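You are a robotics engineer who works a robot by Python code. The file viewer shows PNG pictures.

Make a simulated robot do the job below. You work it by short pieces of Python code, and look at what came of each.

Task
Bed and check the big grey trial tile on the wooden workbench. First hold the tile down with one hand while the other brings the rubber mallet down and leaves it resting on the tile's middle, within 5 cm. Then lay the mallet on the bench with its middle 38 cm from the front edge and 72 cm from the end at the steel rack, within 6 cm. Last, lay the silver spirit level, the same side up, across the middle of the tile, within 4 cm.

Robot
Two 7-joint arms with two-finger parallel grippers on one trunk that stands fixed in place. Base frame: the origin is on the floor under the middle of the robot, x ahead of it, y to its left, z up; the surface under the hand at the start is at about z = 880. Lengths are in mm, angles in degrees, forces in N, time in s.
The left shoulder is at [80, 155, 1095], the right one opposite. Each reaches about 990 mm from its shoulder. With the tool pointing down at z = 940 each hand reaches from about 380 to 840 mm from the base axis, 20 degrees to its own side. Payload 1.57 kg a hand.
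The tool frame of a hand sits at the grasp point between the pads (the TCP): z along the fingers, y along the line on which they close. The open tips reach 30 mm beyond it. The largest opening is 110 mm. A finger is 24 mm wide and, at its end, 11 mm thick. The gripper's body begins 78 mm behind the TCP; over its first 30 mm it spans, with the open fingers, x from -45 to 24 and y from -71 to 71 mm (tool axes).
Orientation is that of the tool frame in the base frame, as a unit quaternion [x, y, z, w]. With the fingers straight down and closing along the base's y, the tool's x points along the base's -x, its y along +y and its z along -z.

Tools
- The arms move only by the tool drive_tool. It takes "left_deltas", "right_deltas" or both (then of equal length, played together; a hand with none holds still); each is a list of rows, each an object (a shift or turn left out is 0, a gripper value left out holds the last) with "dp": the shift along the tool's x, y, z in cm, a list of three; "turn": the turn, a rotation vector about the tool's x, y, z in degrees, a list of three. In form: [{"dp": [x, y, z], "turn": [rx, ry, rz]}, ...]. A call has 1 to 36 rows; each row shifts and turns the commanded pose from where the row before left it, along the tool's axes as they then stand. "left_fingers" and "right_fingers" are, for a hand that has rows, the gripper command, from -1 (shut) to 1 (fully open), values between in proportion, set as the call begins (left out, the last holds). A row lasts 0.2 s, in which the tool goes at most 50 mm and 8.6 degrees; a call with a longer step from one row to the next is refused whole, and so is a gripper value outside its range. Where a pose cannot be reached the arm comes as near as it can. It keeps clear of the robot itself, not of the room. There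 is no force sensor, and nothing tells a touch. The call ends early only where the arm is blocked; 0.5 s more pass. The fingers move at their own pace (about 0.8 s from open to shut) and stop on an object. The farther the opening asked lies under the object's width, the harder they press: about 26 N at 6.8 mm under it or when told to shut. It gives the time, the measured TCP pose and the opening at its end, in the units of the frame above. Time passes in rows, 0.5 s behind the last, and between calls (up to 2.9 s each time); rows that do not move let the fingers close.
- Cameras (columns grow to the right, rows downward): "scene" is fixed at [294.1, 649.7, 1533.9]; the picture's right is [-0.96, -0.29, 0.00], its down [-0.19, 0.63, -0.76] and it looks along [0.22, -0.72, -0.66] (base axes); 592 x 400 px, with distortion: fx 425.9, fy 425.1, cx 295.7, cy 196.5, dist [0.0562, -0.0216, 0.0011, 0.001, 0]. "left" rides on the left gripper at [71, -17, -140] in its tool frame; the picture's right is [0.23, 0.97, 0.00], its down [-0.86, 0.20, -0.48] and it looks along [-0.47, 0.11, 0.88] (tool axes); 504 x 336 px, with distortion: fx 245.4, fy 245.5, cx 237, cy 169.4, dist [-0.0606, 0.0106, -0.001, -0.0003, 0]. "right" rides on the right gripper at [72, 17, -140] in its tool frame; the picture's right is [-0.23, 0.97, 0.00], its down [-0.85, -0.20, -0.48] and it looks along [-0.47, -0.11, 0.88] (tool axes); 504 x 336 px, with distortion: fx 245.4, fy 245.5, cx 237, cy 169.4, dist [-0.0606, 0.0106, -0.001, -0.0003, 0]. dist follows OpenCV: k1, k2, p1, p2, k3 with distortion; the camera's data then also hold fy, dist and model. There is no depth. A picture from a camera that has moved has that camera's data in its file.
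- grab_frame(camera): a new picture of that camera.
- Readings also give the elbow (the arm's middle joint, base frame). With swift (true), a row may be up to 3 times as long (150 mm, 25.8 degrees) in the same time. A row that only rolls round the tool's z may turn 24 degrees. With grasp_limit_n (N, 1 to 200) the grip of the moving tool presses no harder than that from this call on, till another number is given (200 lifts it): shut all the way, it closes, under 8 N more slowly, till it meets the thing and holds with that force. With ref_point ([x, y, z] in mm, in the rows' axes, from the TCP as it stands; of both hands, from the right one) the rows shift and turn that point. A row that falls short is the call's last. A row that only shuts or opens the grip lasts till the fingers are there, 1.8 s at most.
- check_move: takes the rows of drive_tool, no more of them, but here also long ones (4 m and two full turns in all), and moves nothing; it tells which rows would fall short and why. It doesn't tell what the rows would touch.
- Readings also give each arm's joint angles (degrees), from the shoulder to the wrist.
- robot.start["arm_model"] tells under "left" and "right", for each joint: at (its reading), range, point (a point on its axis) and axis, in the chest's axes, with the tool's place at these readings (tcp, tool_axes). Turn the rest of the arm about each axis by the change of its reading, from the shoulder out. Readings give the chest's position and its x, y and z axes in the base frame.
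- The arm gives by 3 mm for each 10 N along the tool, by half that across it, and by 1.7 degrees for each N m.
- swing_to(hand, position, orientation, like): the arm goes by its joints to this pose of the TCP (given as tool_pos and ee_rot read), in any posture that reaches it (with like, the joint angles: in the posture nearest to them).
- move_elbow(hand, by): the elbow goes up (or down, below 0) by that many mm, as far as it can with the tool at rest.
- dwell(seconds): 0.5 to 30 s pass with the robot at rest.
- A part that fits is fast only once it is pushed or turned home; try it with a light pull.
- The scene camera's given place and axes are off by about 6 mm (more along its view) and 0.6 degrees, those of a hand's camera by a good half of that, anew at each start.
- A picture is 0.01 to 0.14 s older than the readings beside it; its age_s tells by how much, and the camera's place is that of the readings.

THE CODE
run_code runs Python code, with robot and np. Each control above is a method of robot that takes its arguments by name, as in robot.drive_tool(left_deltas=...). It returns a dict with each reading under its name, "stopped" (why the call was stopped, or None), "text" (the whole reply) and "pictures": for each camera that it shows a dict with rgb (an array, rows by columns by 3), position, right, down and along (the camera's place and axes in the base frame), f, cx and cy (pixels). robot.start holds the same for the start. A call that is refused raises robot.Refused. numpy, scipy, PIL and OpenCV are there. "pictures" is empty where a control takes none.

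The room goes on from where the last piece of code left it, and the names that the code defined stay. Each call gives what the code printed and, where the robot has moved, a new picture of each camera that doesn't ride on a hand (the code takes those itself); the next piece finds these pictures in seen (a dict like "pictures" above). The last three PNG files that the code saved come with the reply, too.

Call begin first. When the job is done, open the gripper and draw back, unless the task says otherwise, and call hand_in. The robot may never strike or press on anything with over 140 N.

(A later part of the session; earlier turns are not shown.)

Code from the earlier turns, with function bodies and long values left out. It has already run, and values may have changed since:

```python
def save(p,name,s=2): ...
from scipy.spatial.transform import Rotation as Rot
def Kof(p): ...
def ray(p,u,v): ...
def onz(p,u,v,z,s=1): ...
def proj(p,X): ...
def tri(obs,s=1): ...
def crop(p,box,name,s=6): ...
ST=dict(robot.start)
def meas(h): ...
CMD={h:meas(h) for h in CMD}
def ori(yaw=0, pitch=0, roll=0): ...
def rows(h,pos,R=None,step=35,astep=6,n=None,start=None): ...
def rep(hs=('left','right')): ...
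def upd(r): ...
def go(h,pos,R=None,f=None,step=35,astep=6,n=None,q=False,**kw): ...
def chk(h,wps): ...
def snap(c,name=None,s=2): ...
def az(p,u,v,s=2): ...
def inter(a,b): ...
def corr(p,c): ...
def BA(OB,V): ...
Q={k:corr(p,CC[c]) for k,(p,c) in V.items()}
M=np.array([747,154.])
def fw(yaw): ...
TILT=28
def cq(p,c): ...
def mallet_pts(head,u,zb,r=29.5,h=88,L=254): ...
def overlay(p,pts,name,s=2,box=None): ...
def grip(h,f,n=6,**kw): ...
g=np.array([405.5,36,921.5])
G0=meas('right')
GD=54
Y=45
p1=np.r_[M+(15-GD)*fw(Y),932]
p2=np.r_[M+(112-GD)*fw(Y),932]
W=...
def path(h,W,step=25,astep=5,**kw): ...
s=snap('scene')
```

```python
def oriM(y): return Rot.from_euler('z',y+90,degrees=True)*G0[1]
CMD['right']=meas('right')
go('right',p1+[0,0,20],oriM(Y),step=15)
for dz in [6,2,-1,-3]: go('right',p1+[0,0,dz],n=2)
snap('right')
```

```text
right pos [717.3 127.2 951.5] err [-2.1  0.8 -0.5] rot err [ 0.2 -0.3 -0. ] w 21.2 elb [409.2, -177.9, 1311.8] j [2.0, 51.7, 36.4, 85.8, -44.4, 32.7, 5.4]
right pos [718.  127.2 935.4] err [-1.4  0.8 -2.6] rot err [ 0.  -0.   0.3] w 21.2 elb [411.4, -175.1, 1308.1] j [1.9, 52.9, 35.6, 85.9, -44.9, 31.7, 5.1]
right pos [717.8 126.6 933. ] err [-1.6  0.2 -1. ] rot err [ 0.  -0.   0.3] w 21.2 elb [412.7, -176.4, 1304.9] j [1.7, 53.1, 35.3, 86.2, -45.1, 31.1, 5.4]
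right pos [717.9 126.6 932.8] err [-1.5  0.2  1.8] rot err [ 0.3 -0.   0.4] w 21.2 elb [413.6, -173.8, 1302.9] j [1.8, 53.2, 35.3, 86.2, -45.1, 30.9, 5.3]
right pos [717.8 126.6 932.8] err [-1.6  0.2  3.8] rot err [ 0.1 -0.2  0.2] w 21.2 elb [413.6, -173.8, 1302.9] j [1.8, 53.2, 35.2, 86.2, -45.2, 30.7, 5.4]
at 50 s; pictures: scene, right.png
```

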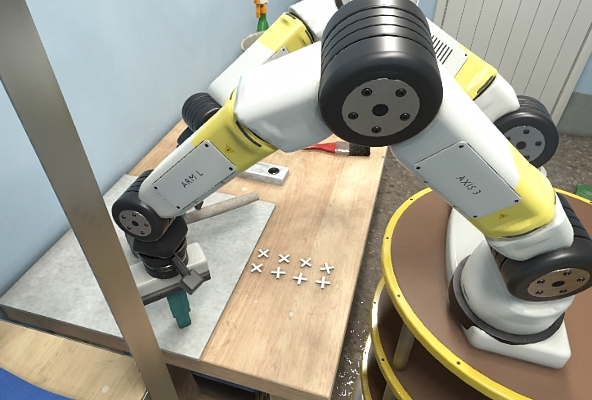

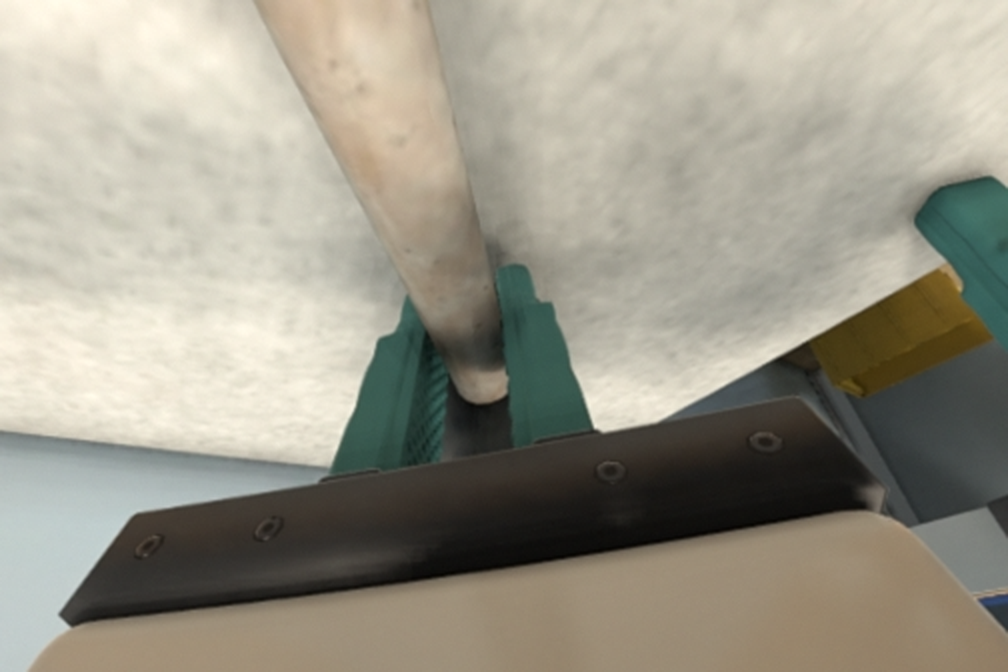

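```python
go('right',p1+[0,0,0],n=1)
grip('right',0.2)
go('right',p1+np.r_[-12*fw(Y),45],step=15)
go('right',p1+np.r_[-20*fw(Y),125],step=25)
upd(robot.dwell(seconds=3)); rep()
p=cq(snap('right','R6'),'r'); s=cq(snap('scene'),'s')
Hh=np.array([717.8,126.6])+54*fw(Y); print(Hh)
overlay(p,np.vstack([mallet_pts(Hh,-fw(Y),888),[[747,154,888],[947,-46,888],[947,354,888],[547,-46,888]]]),'o1.png',2)
```

```text
right pos [717.9 126.7 932.8] err [-1.5  0.3  0.8] rot err [ 0.2 -0.2  0.3] w 21.2 elb [414.6, -176.8, 1303.7] j [1.7, 53.1, 35.2, 86.2, -45.1, 30.9, 5.4]
right pos [717.4 129.2 930.8] err [-2.   2.8 -1.2] rot err [0.1 0.  0.4] w 66.3 elb [414.8, -176.4, 1305.0] j [1.5, 53.3, 35.0, 86.1, -45.1, 30.7, 5.6]
right pos [709.2 120.4 975.1] err [-1.7  2.5 -1.9] rot err [0.1 0.  0.2] w 66.3 elb [397.5, -185.4, 1326.5] j [3.3, 48.9, 37.8, 87.3, -42.2, 34.2, 3.8]
right pos [ 703.7  112.7 1054.6] err [-1.6  0.4 -2.4] rot err [0.1 0.  0.4] w 66.3 elb [371.9, -198.1, 1355.3] j [5.6, 43.5, 43.4, 84.6, -37.8, 43.0, 0.7]
left pos [601.7 297.2 917.9] err [1.7 2.2 5.9] rot err [0.1 0.1 0.1] w 0.0 elb [321.7, 281.4, 1376.9] j [19.2, 34.9, 7.2, 98.8, -18.5, 45.8, -45.4]
right pos [ 703.6  112.8 1054.5] err [-1.7  0.5 -2.5] rot err [0.1 0.  0.4] w 66.3 elb [371.9, -198.1, 1355.3] j [5.6, 43.5, 43.4, 84.6, -37.8, 42.9, 0.7]
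[756.  164.8]
at 59 s; pictures: scene, R6.png, scene.png, o1.png
```

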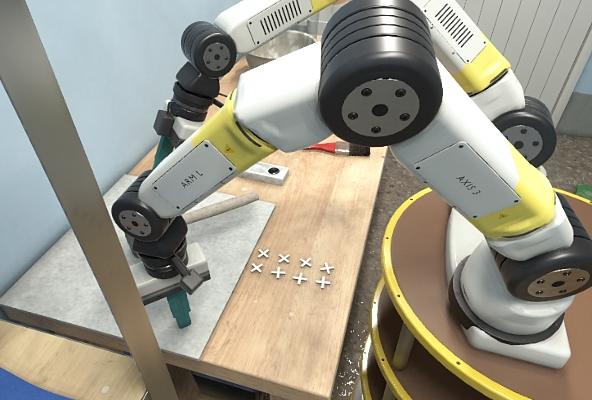

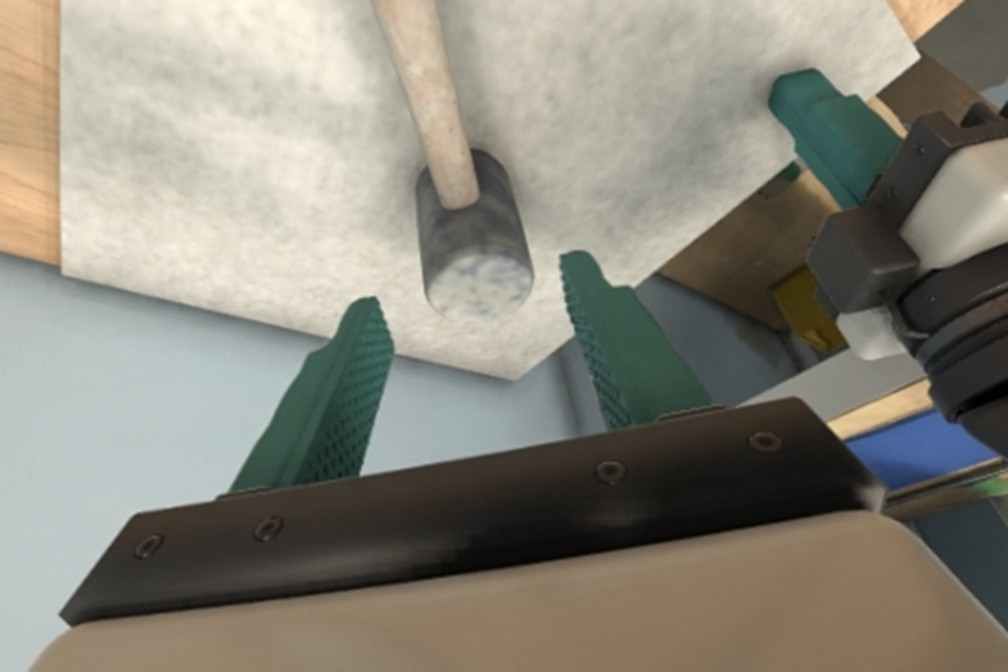

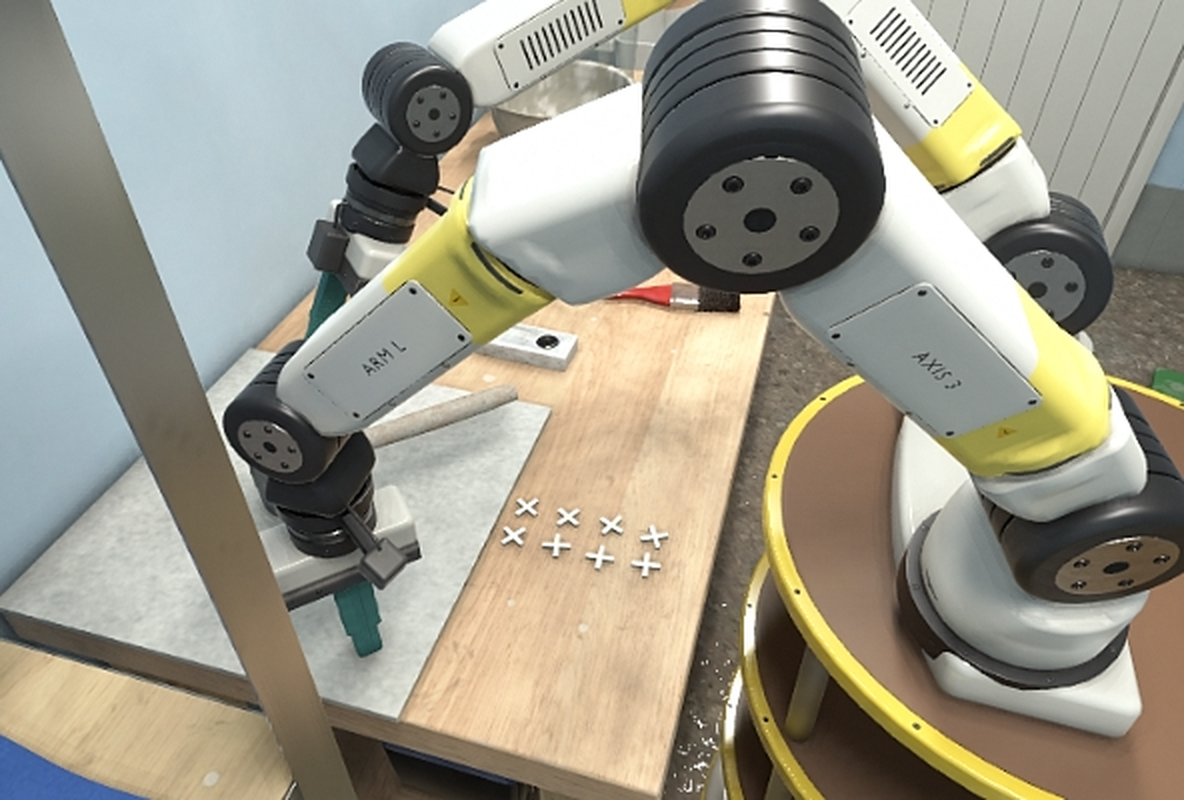

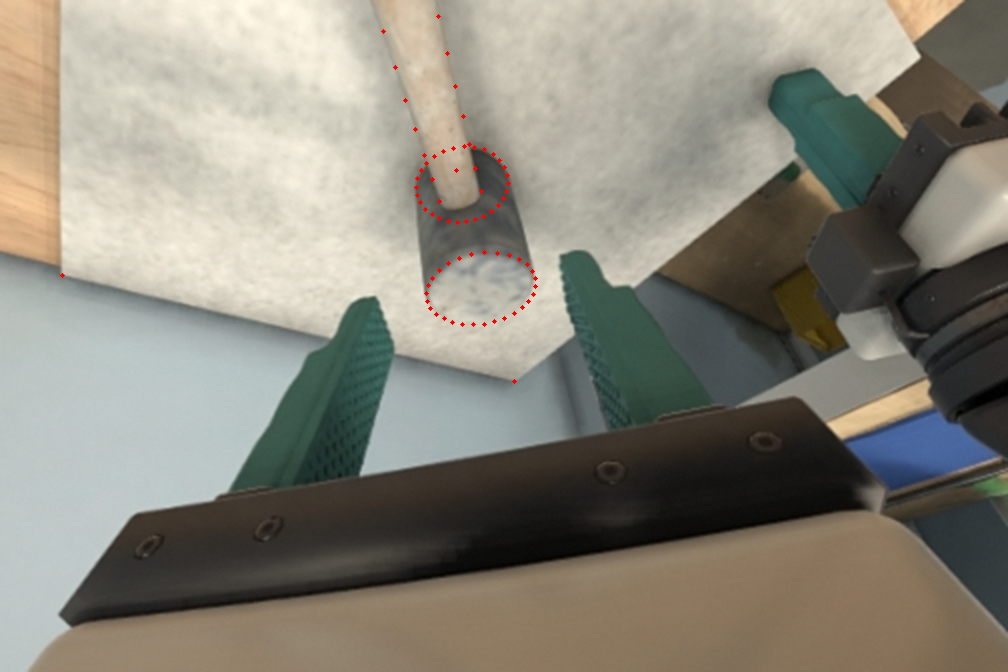

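```python
g1=np.r_[np.array([717.8,126.6])+[1.5,-1.5]-1.5*fw(Y),934]
go('right',g1+np.r_[-12*fw(Y),45],step=20)
p=cq(snap('right','R6'),'r')
overlay(p,mallet_pts(Hh,-fw(Y),888),'o1.png',2)
```

```text
right pos [707.4 119.7 976.9] err [-2.4  4.1 -2.1] rot err [0.1 0.  0.4] w 66.3 elb [395.9, -189.3, 1329.0] j [3.9, 48.6, 38.4, 87.9, -42.6, 34.4, 4.2]
at 61 s; pictures: scene, R6.png, o1.png
```

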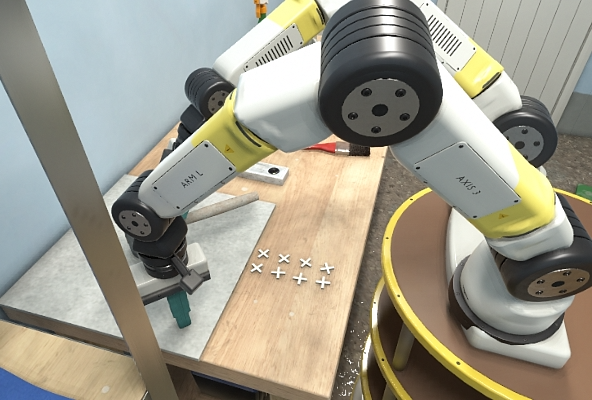

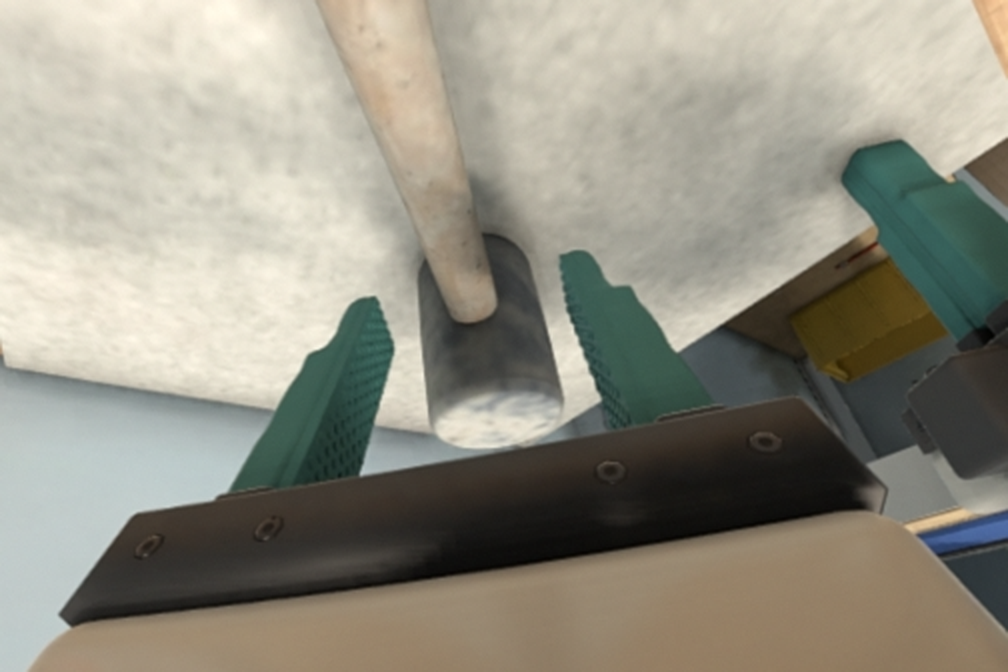

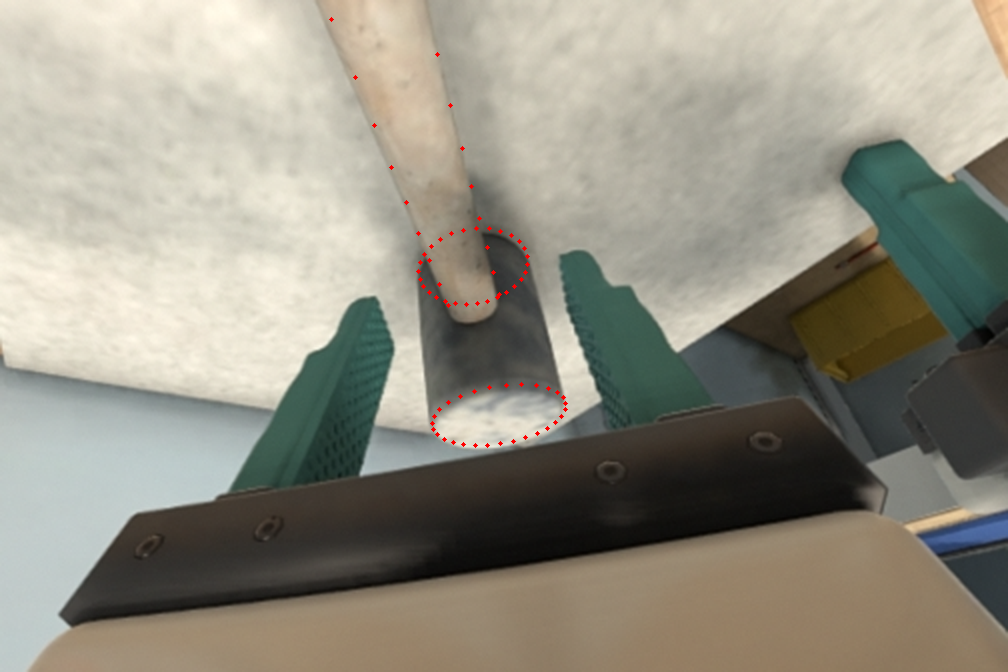

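```python
g1=np.array([720.5,124,934.])
go('right',g1,step=12)
grip('right',-1)
z0=ST['right_tool_pos'][2]
go('right',g1+[0,0,50],step=12)
snap('right','G2')
p2=np.r_[M+(100-GD)*fw(Y)+[1.5,-1.5],934]
go('right',p2+[0,0,50],step=20)
go('right',p2+[0,0,10],step=12)
for dz in [3,0,-2,-4]: go('right',p2+[0,0,dz],n=2)
snap('right'); print(z0)
```

```text
right pos [720.2 126.5 932.4] err [-0.3  2.5 -1.6] rot err [0.1 0.  0.4] w 66.3 elb [414.5, -175.2, 1304.9] j [1.8, 53.3, 35.2, 85.7, -44.5, 31.2, 4.7]
right pos [719.6 127.2 931.6] err [-0.9  3.2 -2.4] rot err [0.1 0.1 0.5] w 21.5 elb [414.0, -173.9, 1302.1] j [1.8, 53.5, 35.3, 85.3, -44.4, 31.6, 4.4]
right pos [717.  127.5 982.2] err [-3.5  3.5 -1.8] rot err [-0.1 -0.1  0.3] w 21.4 elb [401.0, -180.8, 1324.2] j [2.5, 49.8, 38.6, 84.5, -42.4, 36.7, 3.6]
right pos [782.2 187.9 984.1] err [1.2 2.9 0.1] rot err [-0.2  0.   0.3] w 21.4 elb [433.0, -116.4, 1261.1] j [-6.7, 61.8, 38.5, 59.7, -41.1, 47.6, -2.2]
right pos [779.8 186.9 942.3] err [-1.2  1.9 -1.7] rot err [-0.2  0.   0.3] w 21.4 elb [442.7, -118.3, 1247.1] j [-5.7, 64.3, 38.2, 62.0, -44.0, 43.6, -0.3]
right pos [779.6 185.6 935.8] err [-1.4  0.6 -1.2] rot err [-0.1 -0.1  0.3] w 21.4 elb [441.8, -119.8, 1244.6] j [-5.6, 64.7, 37.9, 62.4, -44.1, 42.8, -0.2]
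right pos [778.7 187.8 932. ] err [-2.3  2.8 -2. ] rot err [-0.1 -0.1  0.3] w 21.4 elb [445.6, -117.7, 1239.3] j [-5.7, 65.0, 37.7, 62.2, -44.2, 42.7, -0.2]
right pos [779.1 187.9 932.6] err [-1.9  2.9  0.6] rot err [-0.2  0.   0.2] w 21.4 elb [442.8, -115.9, 1243.8] j [-5.8, 64.9, 37.6, 62.5, -44.3, 42.4, 0.0]
right pos [779.  187.9 932.5] err [-2.   2.9  2.5] rot err [ 0.1 -0.1  0.4] w 21.4 elb [441.9, -118.0, 1241.6] j [-5.7, 64.9, 37.5, 62.7, -44.3, 42.1, 0.1]
931.6
at 71 s; pictures: scene, G2.png, right.png
```

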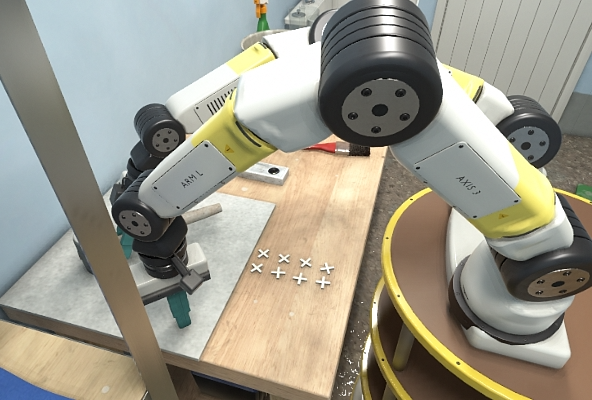

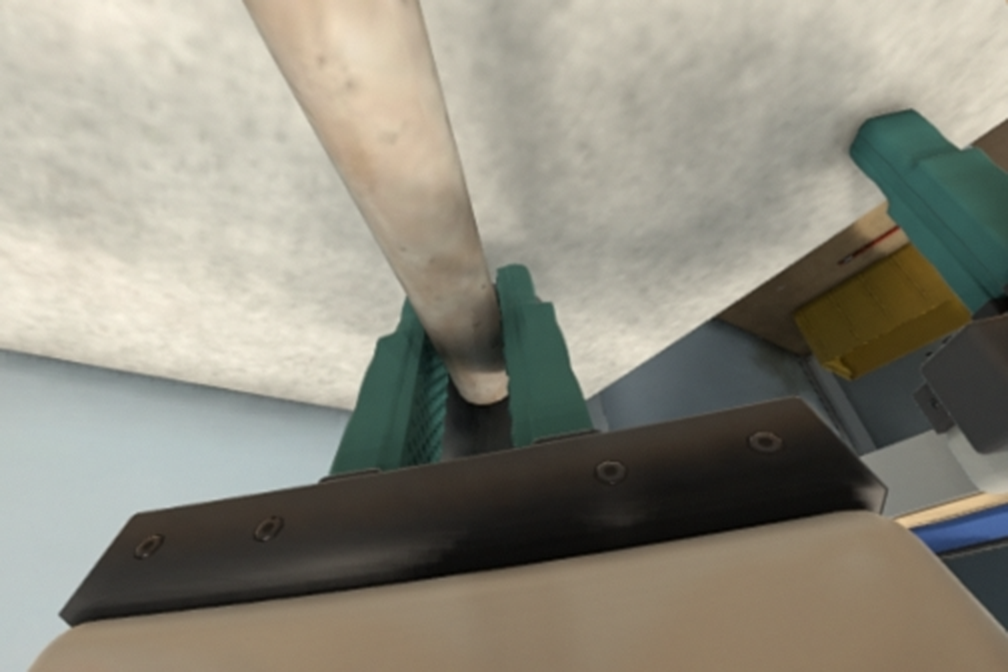

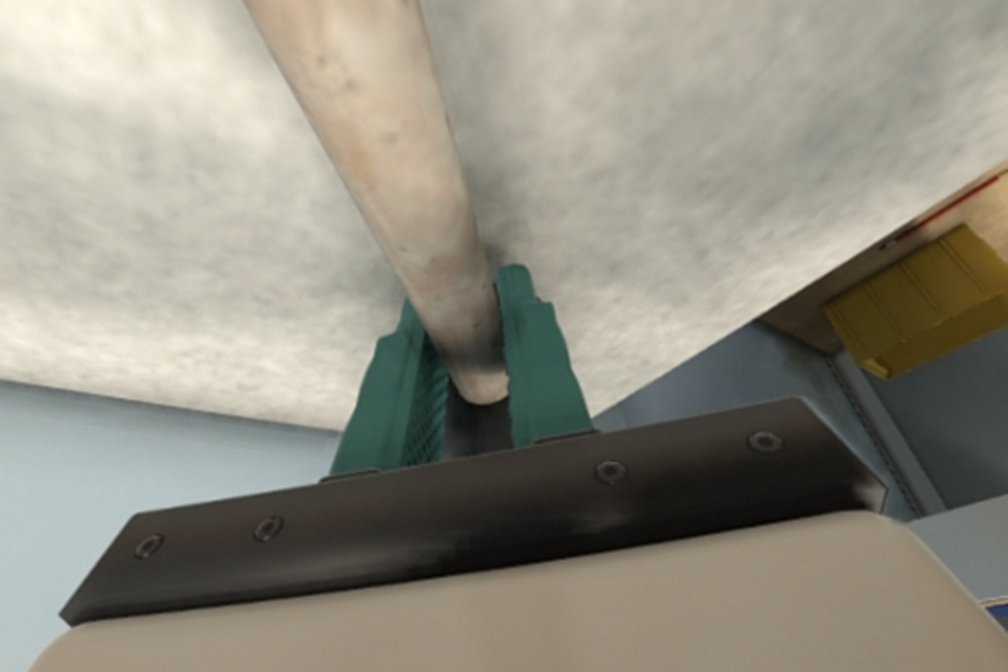

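```python
go('right',p2+[0,0,-1],n=1)
grip('right',0.2)
go('right',p2+np.r_[-12*fw(Y),45],step=15)
go('right',p2+np.r_[-70*fw(Y),135],step=25)
upd(robot.dwell(seconds=3)); rep()
p=cq(snap('right','R6'),'r'); s=cq(snap('scene'),'s')
Hh=np.array([779,187.9])+54*fw(Y); print(Hh,Hh-112*fw(Y))
overlay(p,np.vstack([mallet_pts(Hh,-fw(Y),888),[[747,154,888],[947,-46,888],[947,354,888],[547,-46,888]]]),'o1.png',2)
```

```text
right pos [779.1 188.  932.6] err [-1.9  3.  -0.4] rot err [-0.2 -0.1  0.3] w 21.4 elb [445.4, -116.3, 1241.1] j [-5.8, 64.9, 37.5, 62.5, -44.2, 42.4, 0.0]
right pos [779.4 189.7 931.3] err [-1.6  4.7 -1.7] rot err [-0.1 -0.2  0.1] w 65.6 elb [445.8, -115.2, 1242.6] j [-5.9, 65.0, 37.5, 62.3, -44.1, 42.3, 0.0]
right pos [771.2 179.4 979.7] err [-1.3  2.9  0.7] rot err [-0.1 -0.2  0.1] w 65.6 elb [434.1, -126.8, 1269.6] j [-5.0, 60.2, 38.7, 64.3, -42.1, 45.1, -0.4]
right pos [ 729.8  139.1 1068.1] err [-1.7  3.6 -0.9] rot err [-0.1 -0.2  0.1] w 65.6 elb [389.9, -176.1, 1336.4] j [1.2, 47.7, 43.4, 74.9, -38.7, 48.4, 0.2]
left pos [601.9 297.1 917.9] err [1.9 2.1 5.9] rot err [0.1 0.1 0.1] w 0.0 elb [323.4, 283.9, 1378.6] j [19.2, 34.9, 7.3, 98.8, -18.5, 45.7, -45.4]
right pos [ 730.   139.2 1067.8] err [-1.5  3.7 -1.2] rot err [-0.1 -0.2  0.1] w 65.6 elb [390.1, -173.4, 1336.8] j [1.2, 47.7, 43.4, 74.8, -38.7, 48.4, 0.2]
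[817.2 226.1] [738.  146.9]
at 79 s; pictures: scene, R6.png, scene.png, o1.png
```

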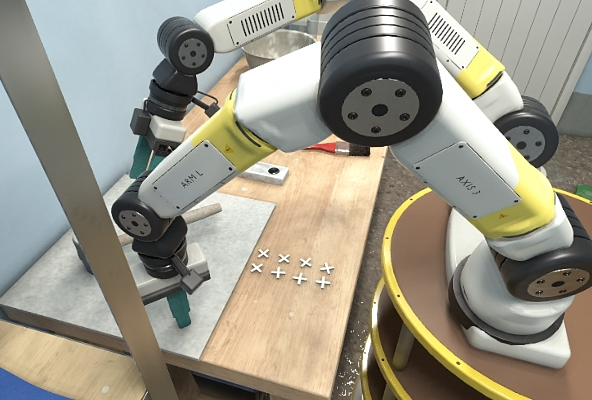

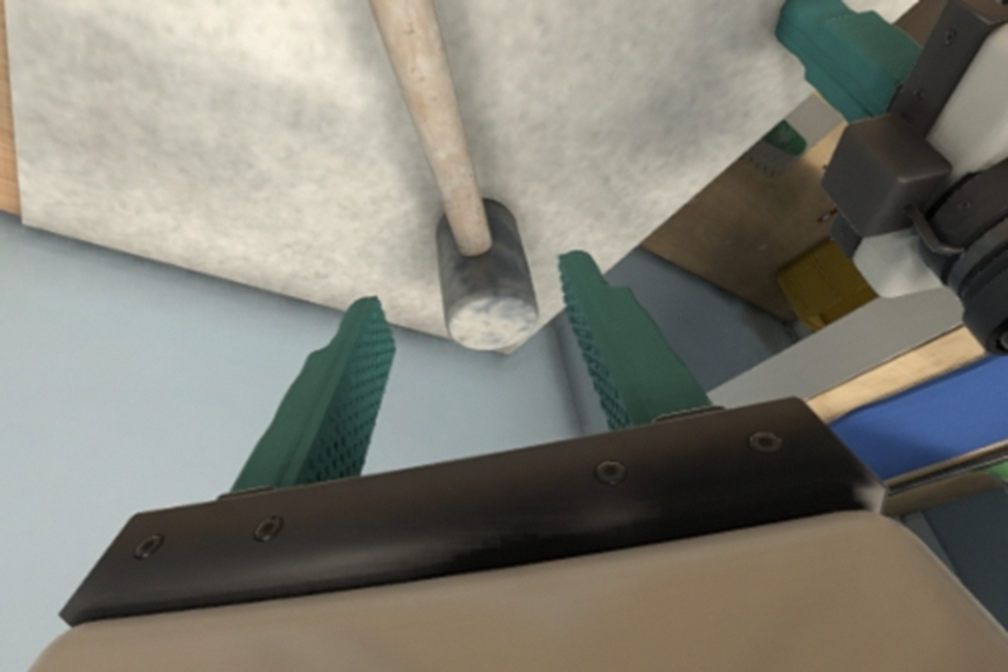

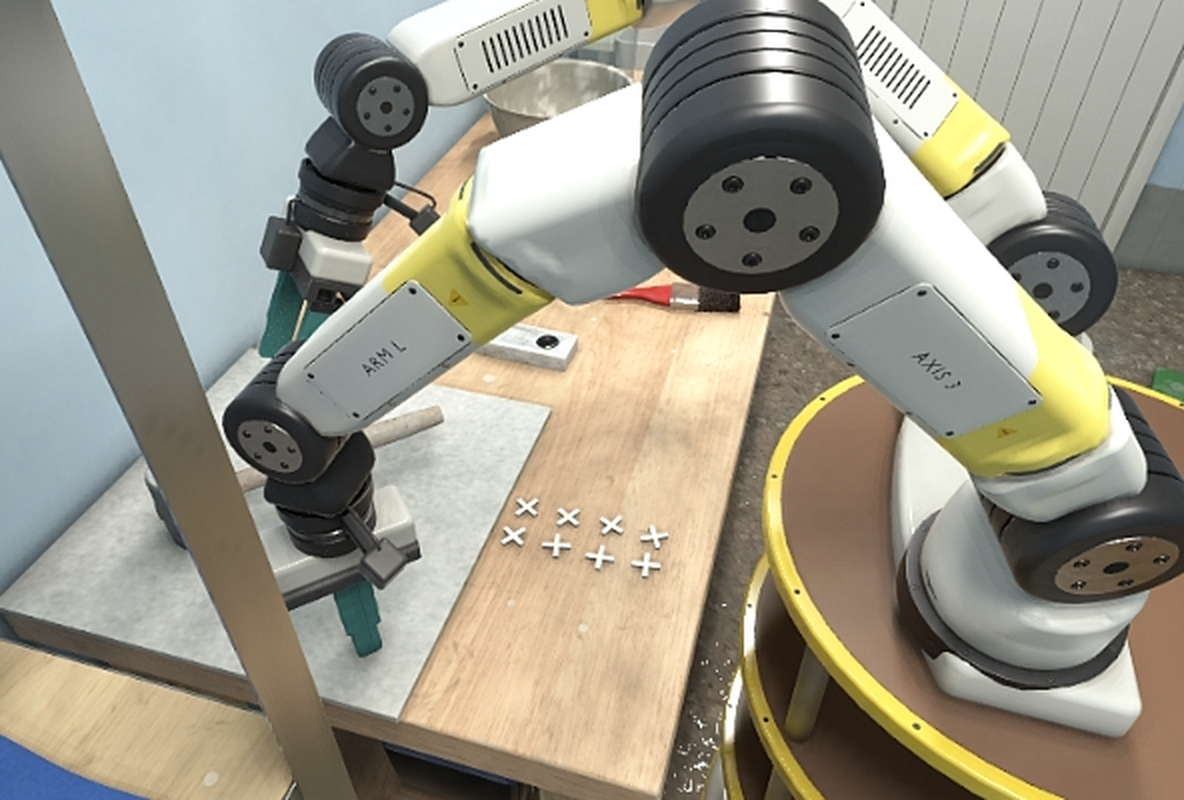

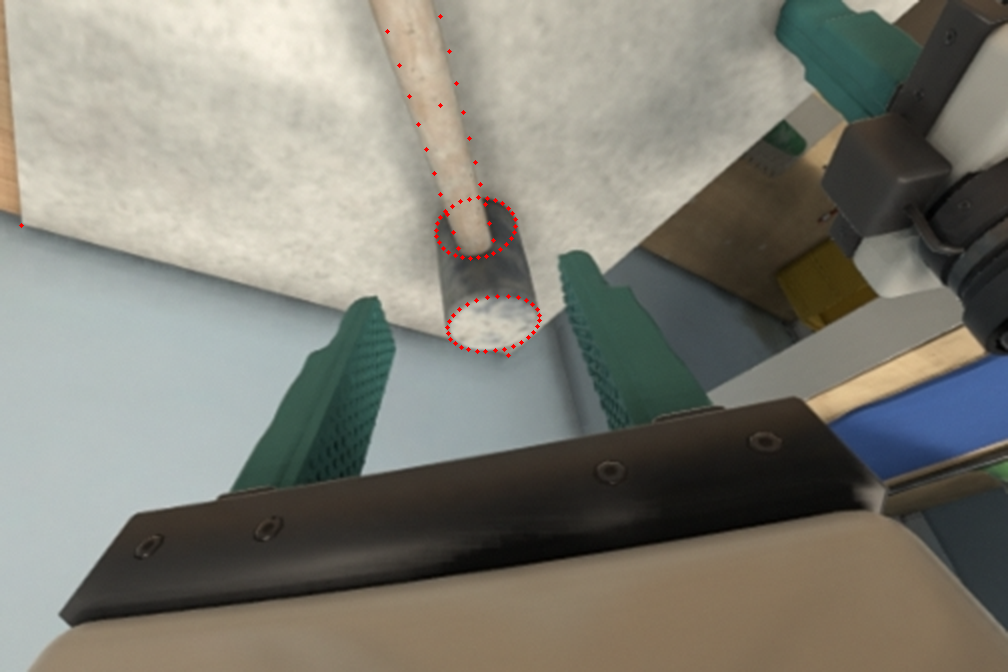

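```python
for k,uvs in {'L1':[(762,208),(722,360),(0,20),(400,110)],'R2':[(0,241),(500,103),(975,0)],'Lp':[(724,0),(655,190)]}.items():
    for uv in uvs: print(k,onz(Q[k],*uv,880,2))
go('left',(600,295,980),step=15)
go('left',(500,270,1100),ori(0,0))
g2=np.array([780.5,184.5,934.])
go('right',g2+np.r_[-12*fw(Y),45],step=25)
p=cq(snap('right','R6'),'r')
overlay(p,mallet_pts(Hh,-fw(Y),888),'o1.png',2)
```

```text
L1 [330.7 347.4 880. ]
L1 [456.3 350.6 880. ]
L1 [ 332.1 -226.3  880. ]
L1 [329.8  55.7 880. ]
R2 [ 332.4 -534.2  880. ]
R2 [331.8 -87.3 880. ]
R2 [335.7 257.5 880. ]
Lp [416.8 348.9 880. ]
Lp [536.8 351.9 880. ]
left pos [602.  297.1 977.6] err [ 2.   2.1 -2.4] rot err [0.1 0.1 0.1] w 0.0 elb [295.8, 273.6, 1402.2] j [19.1, 29.6, 8.5, 96.7, -16.7, 53.0, -46.9]
left pos [ 499.2  272.9 1098. ] err [-0.8  2.9 -2. ] rot err [ 0.2 -0.3  0. ] w 0.0 elb [171.5, 233.1, 1468.4] j [12.0, 8.0, 2.0, 108.3, -10.7, 62.1, -5.3]
right pos [768.6 177.9 978.6] err [-3.4  1.9 -0.4] rot err [-0.1 -0.2  0.1] w 65.6 elb [430.4, -128.8, 1274.5] j [-4.9, 59.7, 38.3, 65.2, -41.7, 44.6, -0.3]
at 84 s; pictures: scene, R6.png, o1.png
```

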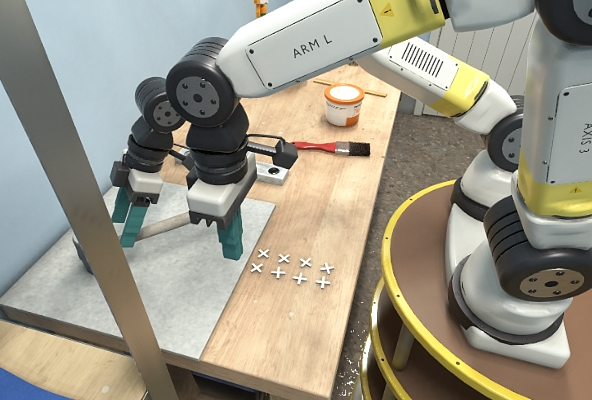

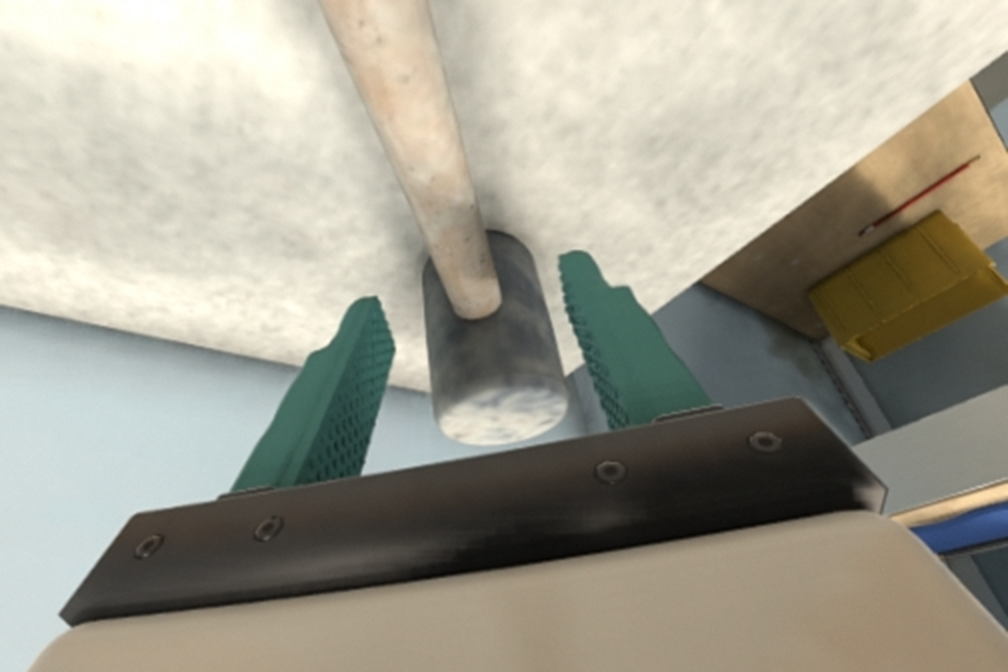

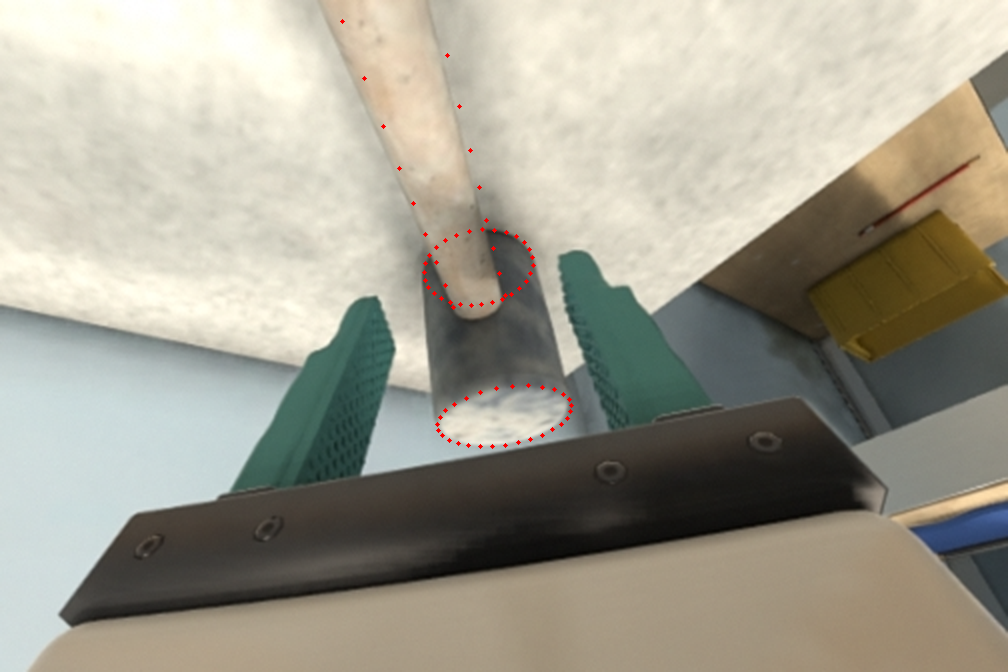

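```python
T=np.array([712,-369.])
g2=np.array([781,184.5,934.])
go('right',g2,step=12)
grip('right',-1)
G3=meas('right')
go('right',g2+[0,0,40],step=12)
snap('right','G2')
p3=np.r_[T+(74-GD)*fw(0),924.5]
Wp=[((760,140,1020),oriM(42)),((740,-100,1020),oriM(15)),(np.r_[p3[:2],1020],oriM(0))]
chk('right',Wp+[(p3,oriM(0))])
path('right',Wp)
snap('right'); snap('scene')
```

```text
right pos [779.5 186.4 931.1] err [-1.5  1.9 -2.9] rot err [-0.  -0.   0.1] w 65.6 elb [443.2, -117.7, 1237.3] j [-5.6, 64.9, 37.7, 62.6, -44.2, 42.3, -0.1]
right pos [779.4 187.1 932.3] err [-1.6  2.6 -1.7] rot err [ 0.  -0.3  0.2] w 21.4 elb [443.0, -120.6, 1242.3] j [-5.6, 64.6, 37.5, 63.0, -44.3, 41.8, 0.2]
right pos [779.3 187.  974.4] err [-1.7  2.5  0.4] rot err [-0.2  0.   0.2] w 21.4 elb [434.3, -117.1, 1262.6] j [-6.3, 62.2, 38.7, 60.7, -42.2, 46.6, -1.2]
every row is in reach
left pos [ 501.   272.2 1099.4] err [ 1.   2.2 -0.6] rot err [ 0.2 -0.1  0. ] w 0.0 elb [171.5, 233.1, 1468.4] j [12.1, 8.1, 2.0, 108.2, -10.7, 62.2, -5.5]
right pos [ 731.6 -365.5 1019.3] err [-0.4  3.5 -0.7] rot err [ 0.2 -0.1  0.1] w 21.3 elb [288.5, -357.9, 1362.6] j [41.6, 36.6, 33.8, 86.4, -30.8, 35.5, 0.5]
at 94 s; pictures: scene, G2.png, right.png, scene.png
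```

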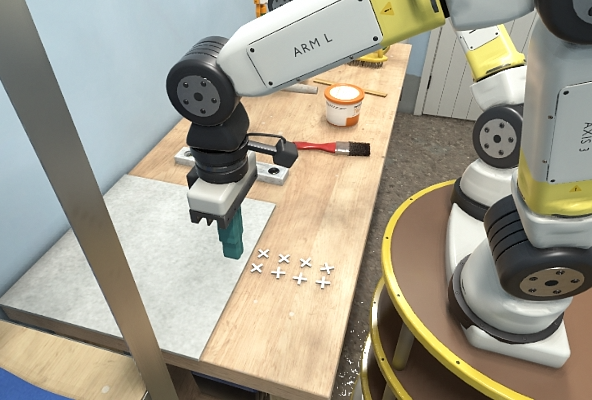

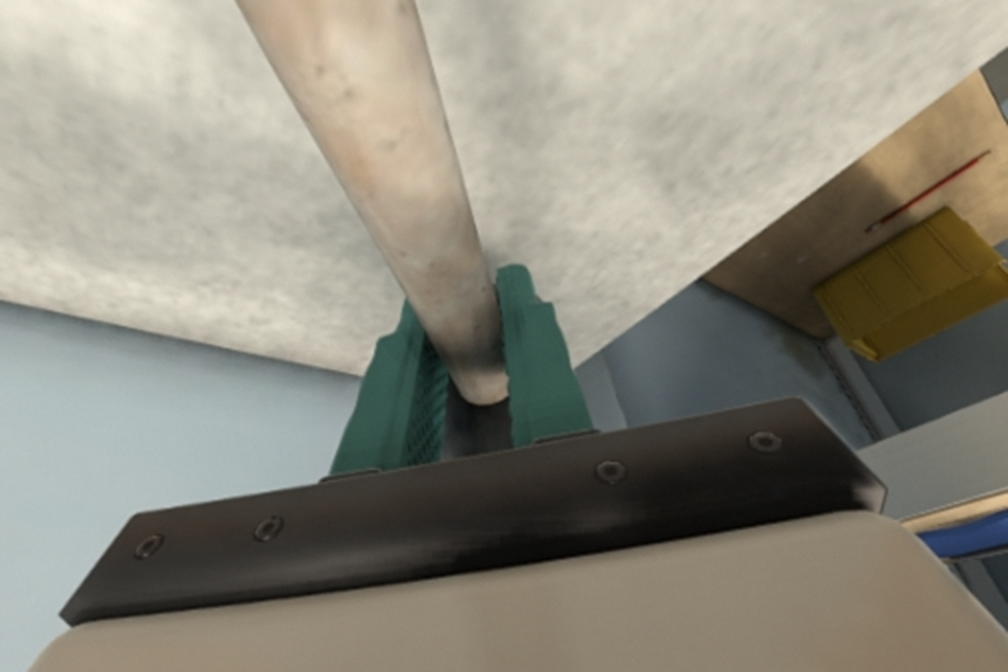

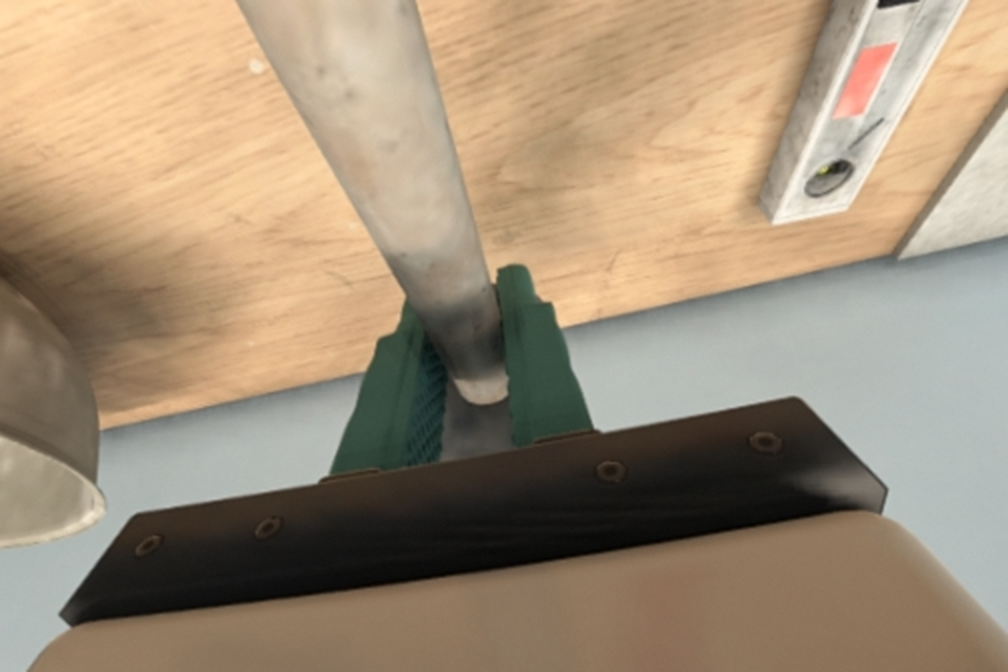

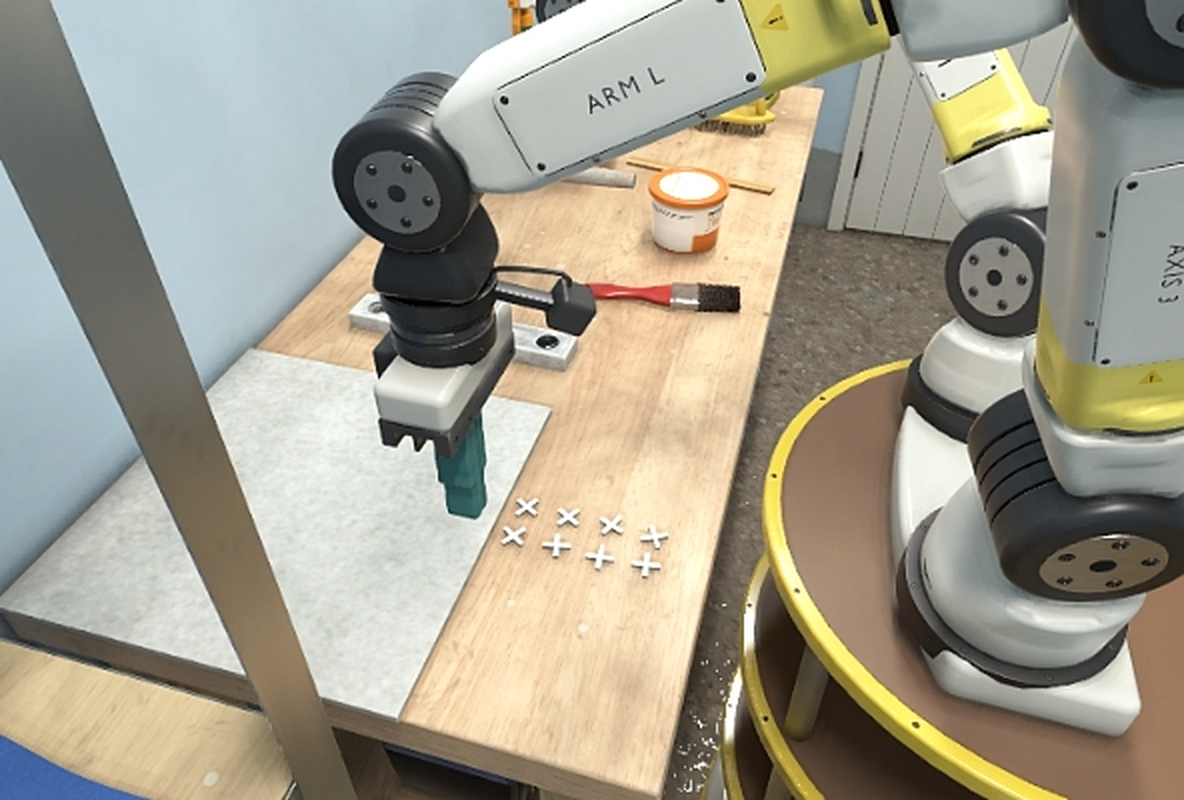

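```python
p3=np.array([732,-372,925.5])
go('right',p3+[0,0,15],step=15)
for dz in [4,1,-2,-4]: go('right',p3+[0,0,dz],n=2)
snap('right')
```

```text
right pos [ 728.5 -369.2  938.1] err [-3.5  2.8 -2.4] rot err [ 0.2 -0.1  0.1] w 21.3 elb [309.6, -367.8, 1332.7] j [40.5, 42.1, 29.3, 90.0, -35.9, 26.2, 3.9]
right pos [ 731.  -369.5  926.6] err [-1.   2.5 -2.9] rot err [ 0.3 -0.   0.1] w 21.3 elb [314.8, -368.0, 1323.8] j [40.0, 43.1, 28.5, 89.8, -36.3, 25.1, 4.2]
right pos [ 732.1 -368.9  924.2] err [ 0.1  3.1 -2.3] rot err [ 0.2 -0.1 -0. ] w 21.3 elb [319.1, -367.5, 1329.3] j [39.9, 43.2, 28.3, 90.0, -36.4, 24.8, 4.3]
right pos [ 731.8 -368.7  923.7] err [-0.2  3.3  0.2] rot err [ 0.  -0.5  0.3] w 21.3 elb [315.7, -365.0, 1327.0] j [39.7, 43.1, 27.8, 90.3, -36.7, 24.1, 4.6]
right pos [ 731.8 -368.6  923.7] err [-0.2  3.4  2.2] rot err [-0.1 -0.5  0.1] w 21.3 elb [315.7, -365.0, 1327.0] j [39.6, 43.2, 27.7, 90.2, -36.7, 24.1, 4.6]
at 98 s; pictures: scene, right.png
```

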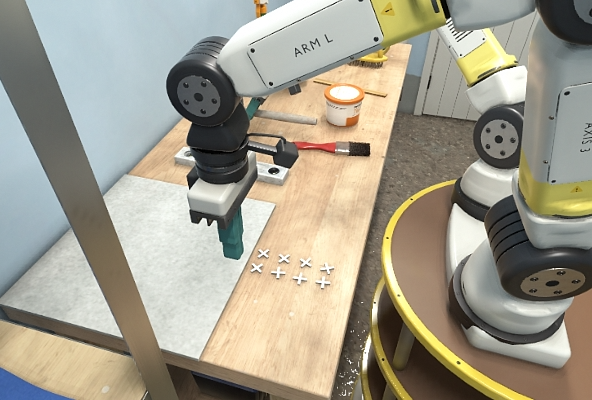

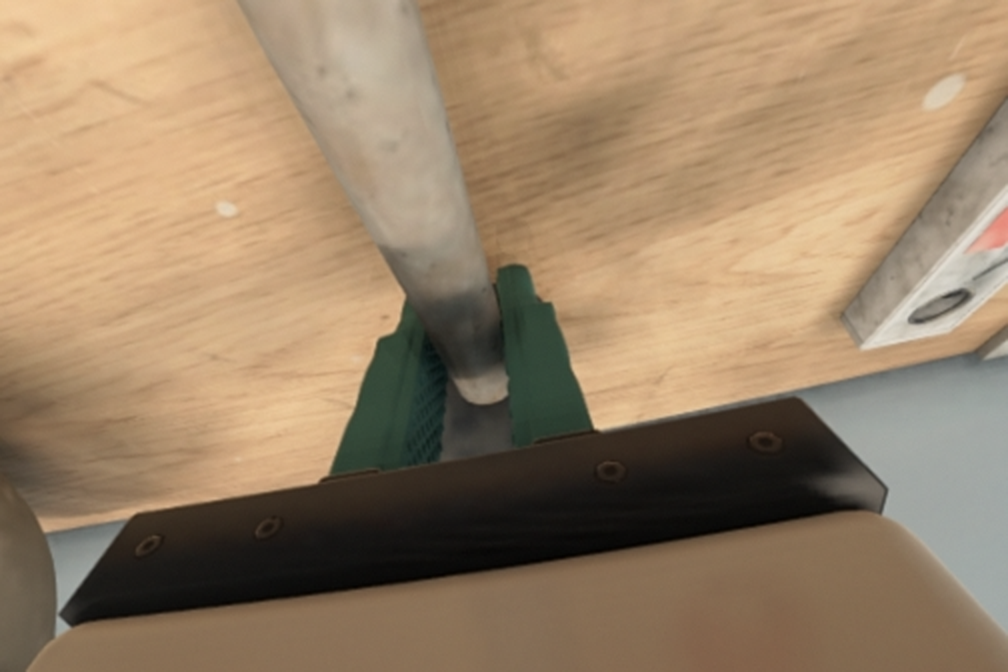

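```python
go('right',p3+[0,0,-1],n=1)
grip('right',0.2)
go('right',p3+[-12,0,45],step=15)
go('right',p3+[-30,0,135],step=25)
go('right',(680,-260,1100),ori(0,-5),f=1)
upd(robot.dwell(seconds=2))
p=cq(snap('right','R7'),'r'); s=cq(snap('scene','S7'),'s')
overlay(p,np.vstack([mallet_pts((786,-368.6),(-1,0),880),[[712,-369,880]]]),'o1.png',2)
```

```text
right pos [ 732.  -368.6  923.8] err [ 0.   3.4 -0.7] rot err [ 0.1 -0.5  0.2] w 21.3 elb [315.7, -365.0, 1327.0] j [39.6, 43.2, 27.8, 90.1, -36.6, 24.3, 4.5]
right pos [ 731.9 -369.4  922.1] err [-0.1  2.6 -2.4] rot err [ 0.1 -0.3  0.2] w 66.3 elb [319.1, -369.2, 1326.3] j [39.6, 43.5, 27.8, 89.8, -36.7, 24.4, 4.4]
right pos [ 720.8 -368.6  968.5] err [ 0.8  3.4 -2. ] rot err [ 0.1 -0.3  0.2] w 66.3 elb [292.3, -364.4, 1350.6] j [41.9, 38.5, 30.9, 91.3, -33.7, 28.1, 2.3]
right pos [ 699.9 -369.2 1057.8] err [-2.1  2.8 -2.7] rot err [-0.1 -0.3  0.1] w 66.3 elb [252.9, -352.4, 1386.4] j [47.0, 30.8, 38.3, 90.7, -28.8, 37.2, -1.0]
right pos [ 679.3 -258.3 1097.6] err [-0.7  1.7 -2.4] rot err [ 0.  -0.5  0. ] w 109.6 elb [342.5, -286.3, 1357.4] j [22.6, 40.4, 32.3, 63.6, -29.1, 86.6, 7.6]
at 108 s; pictures: scene, R7.png, S7.png, o1.png
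```

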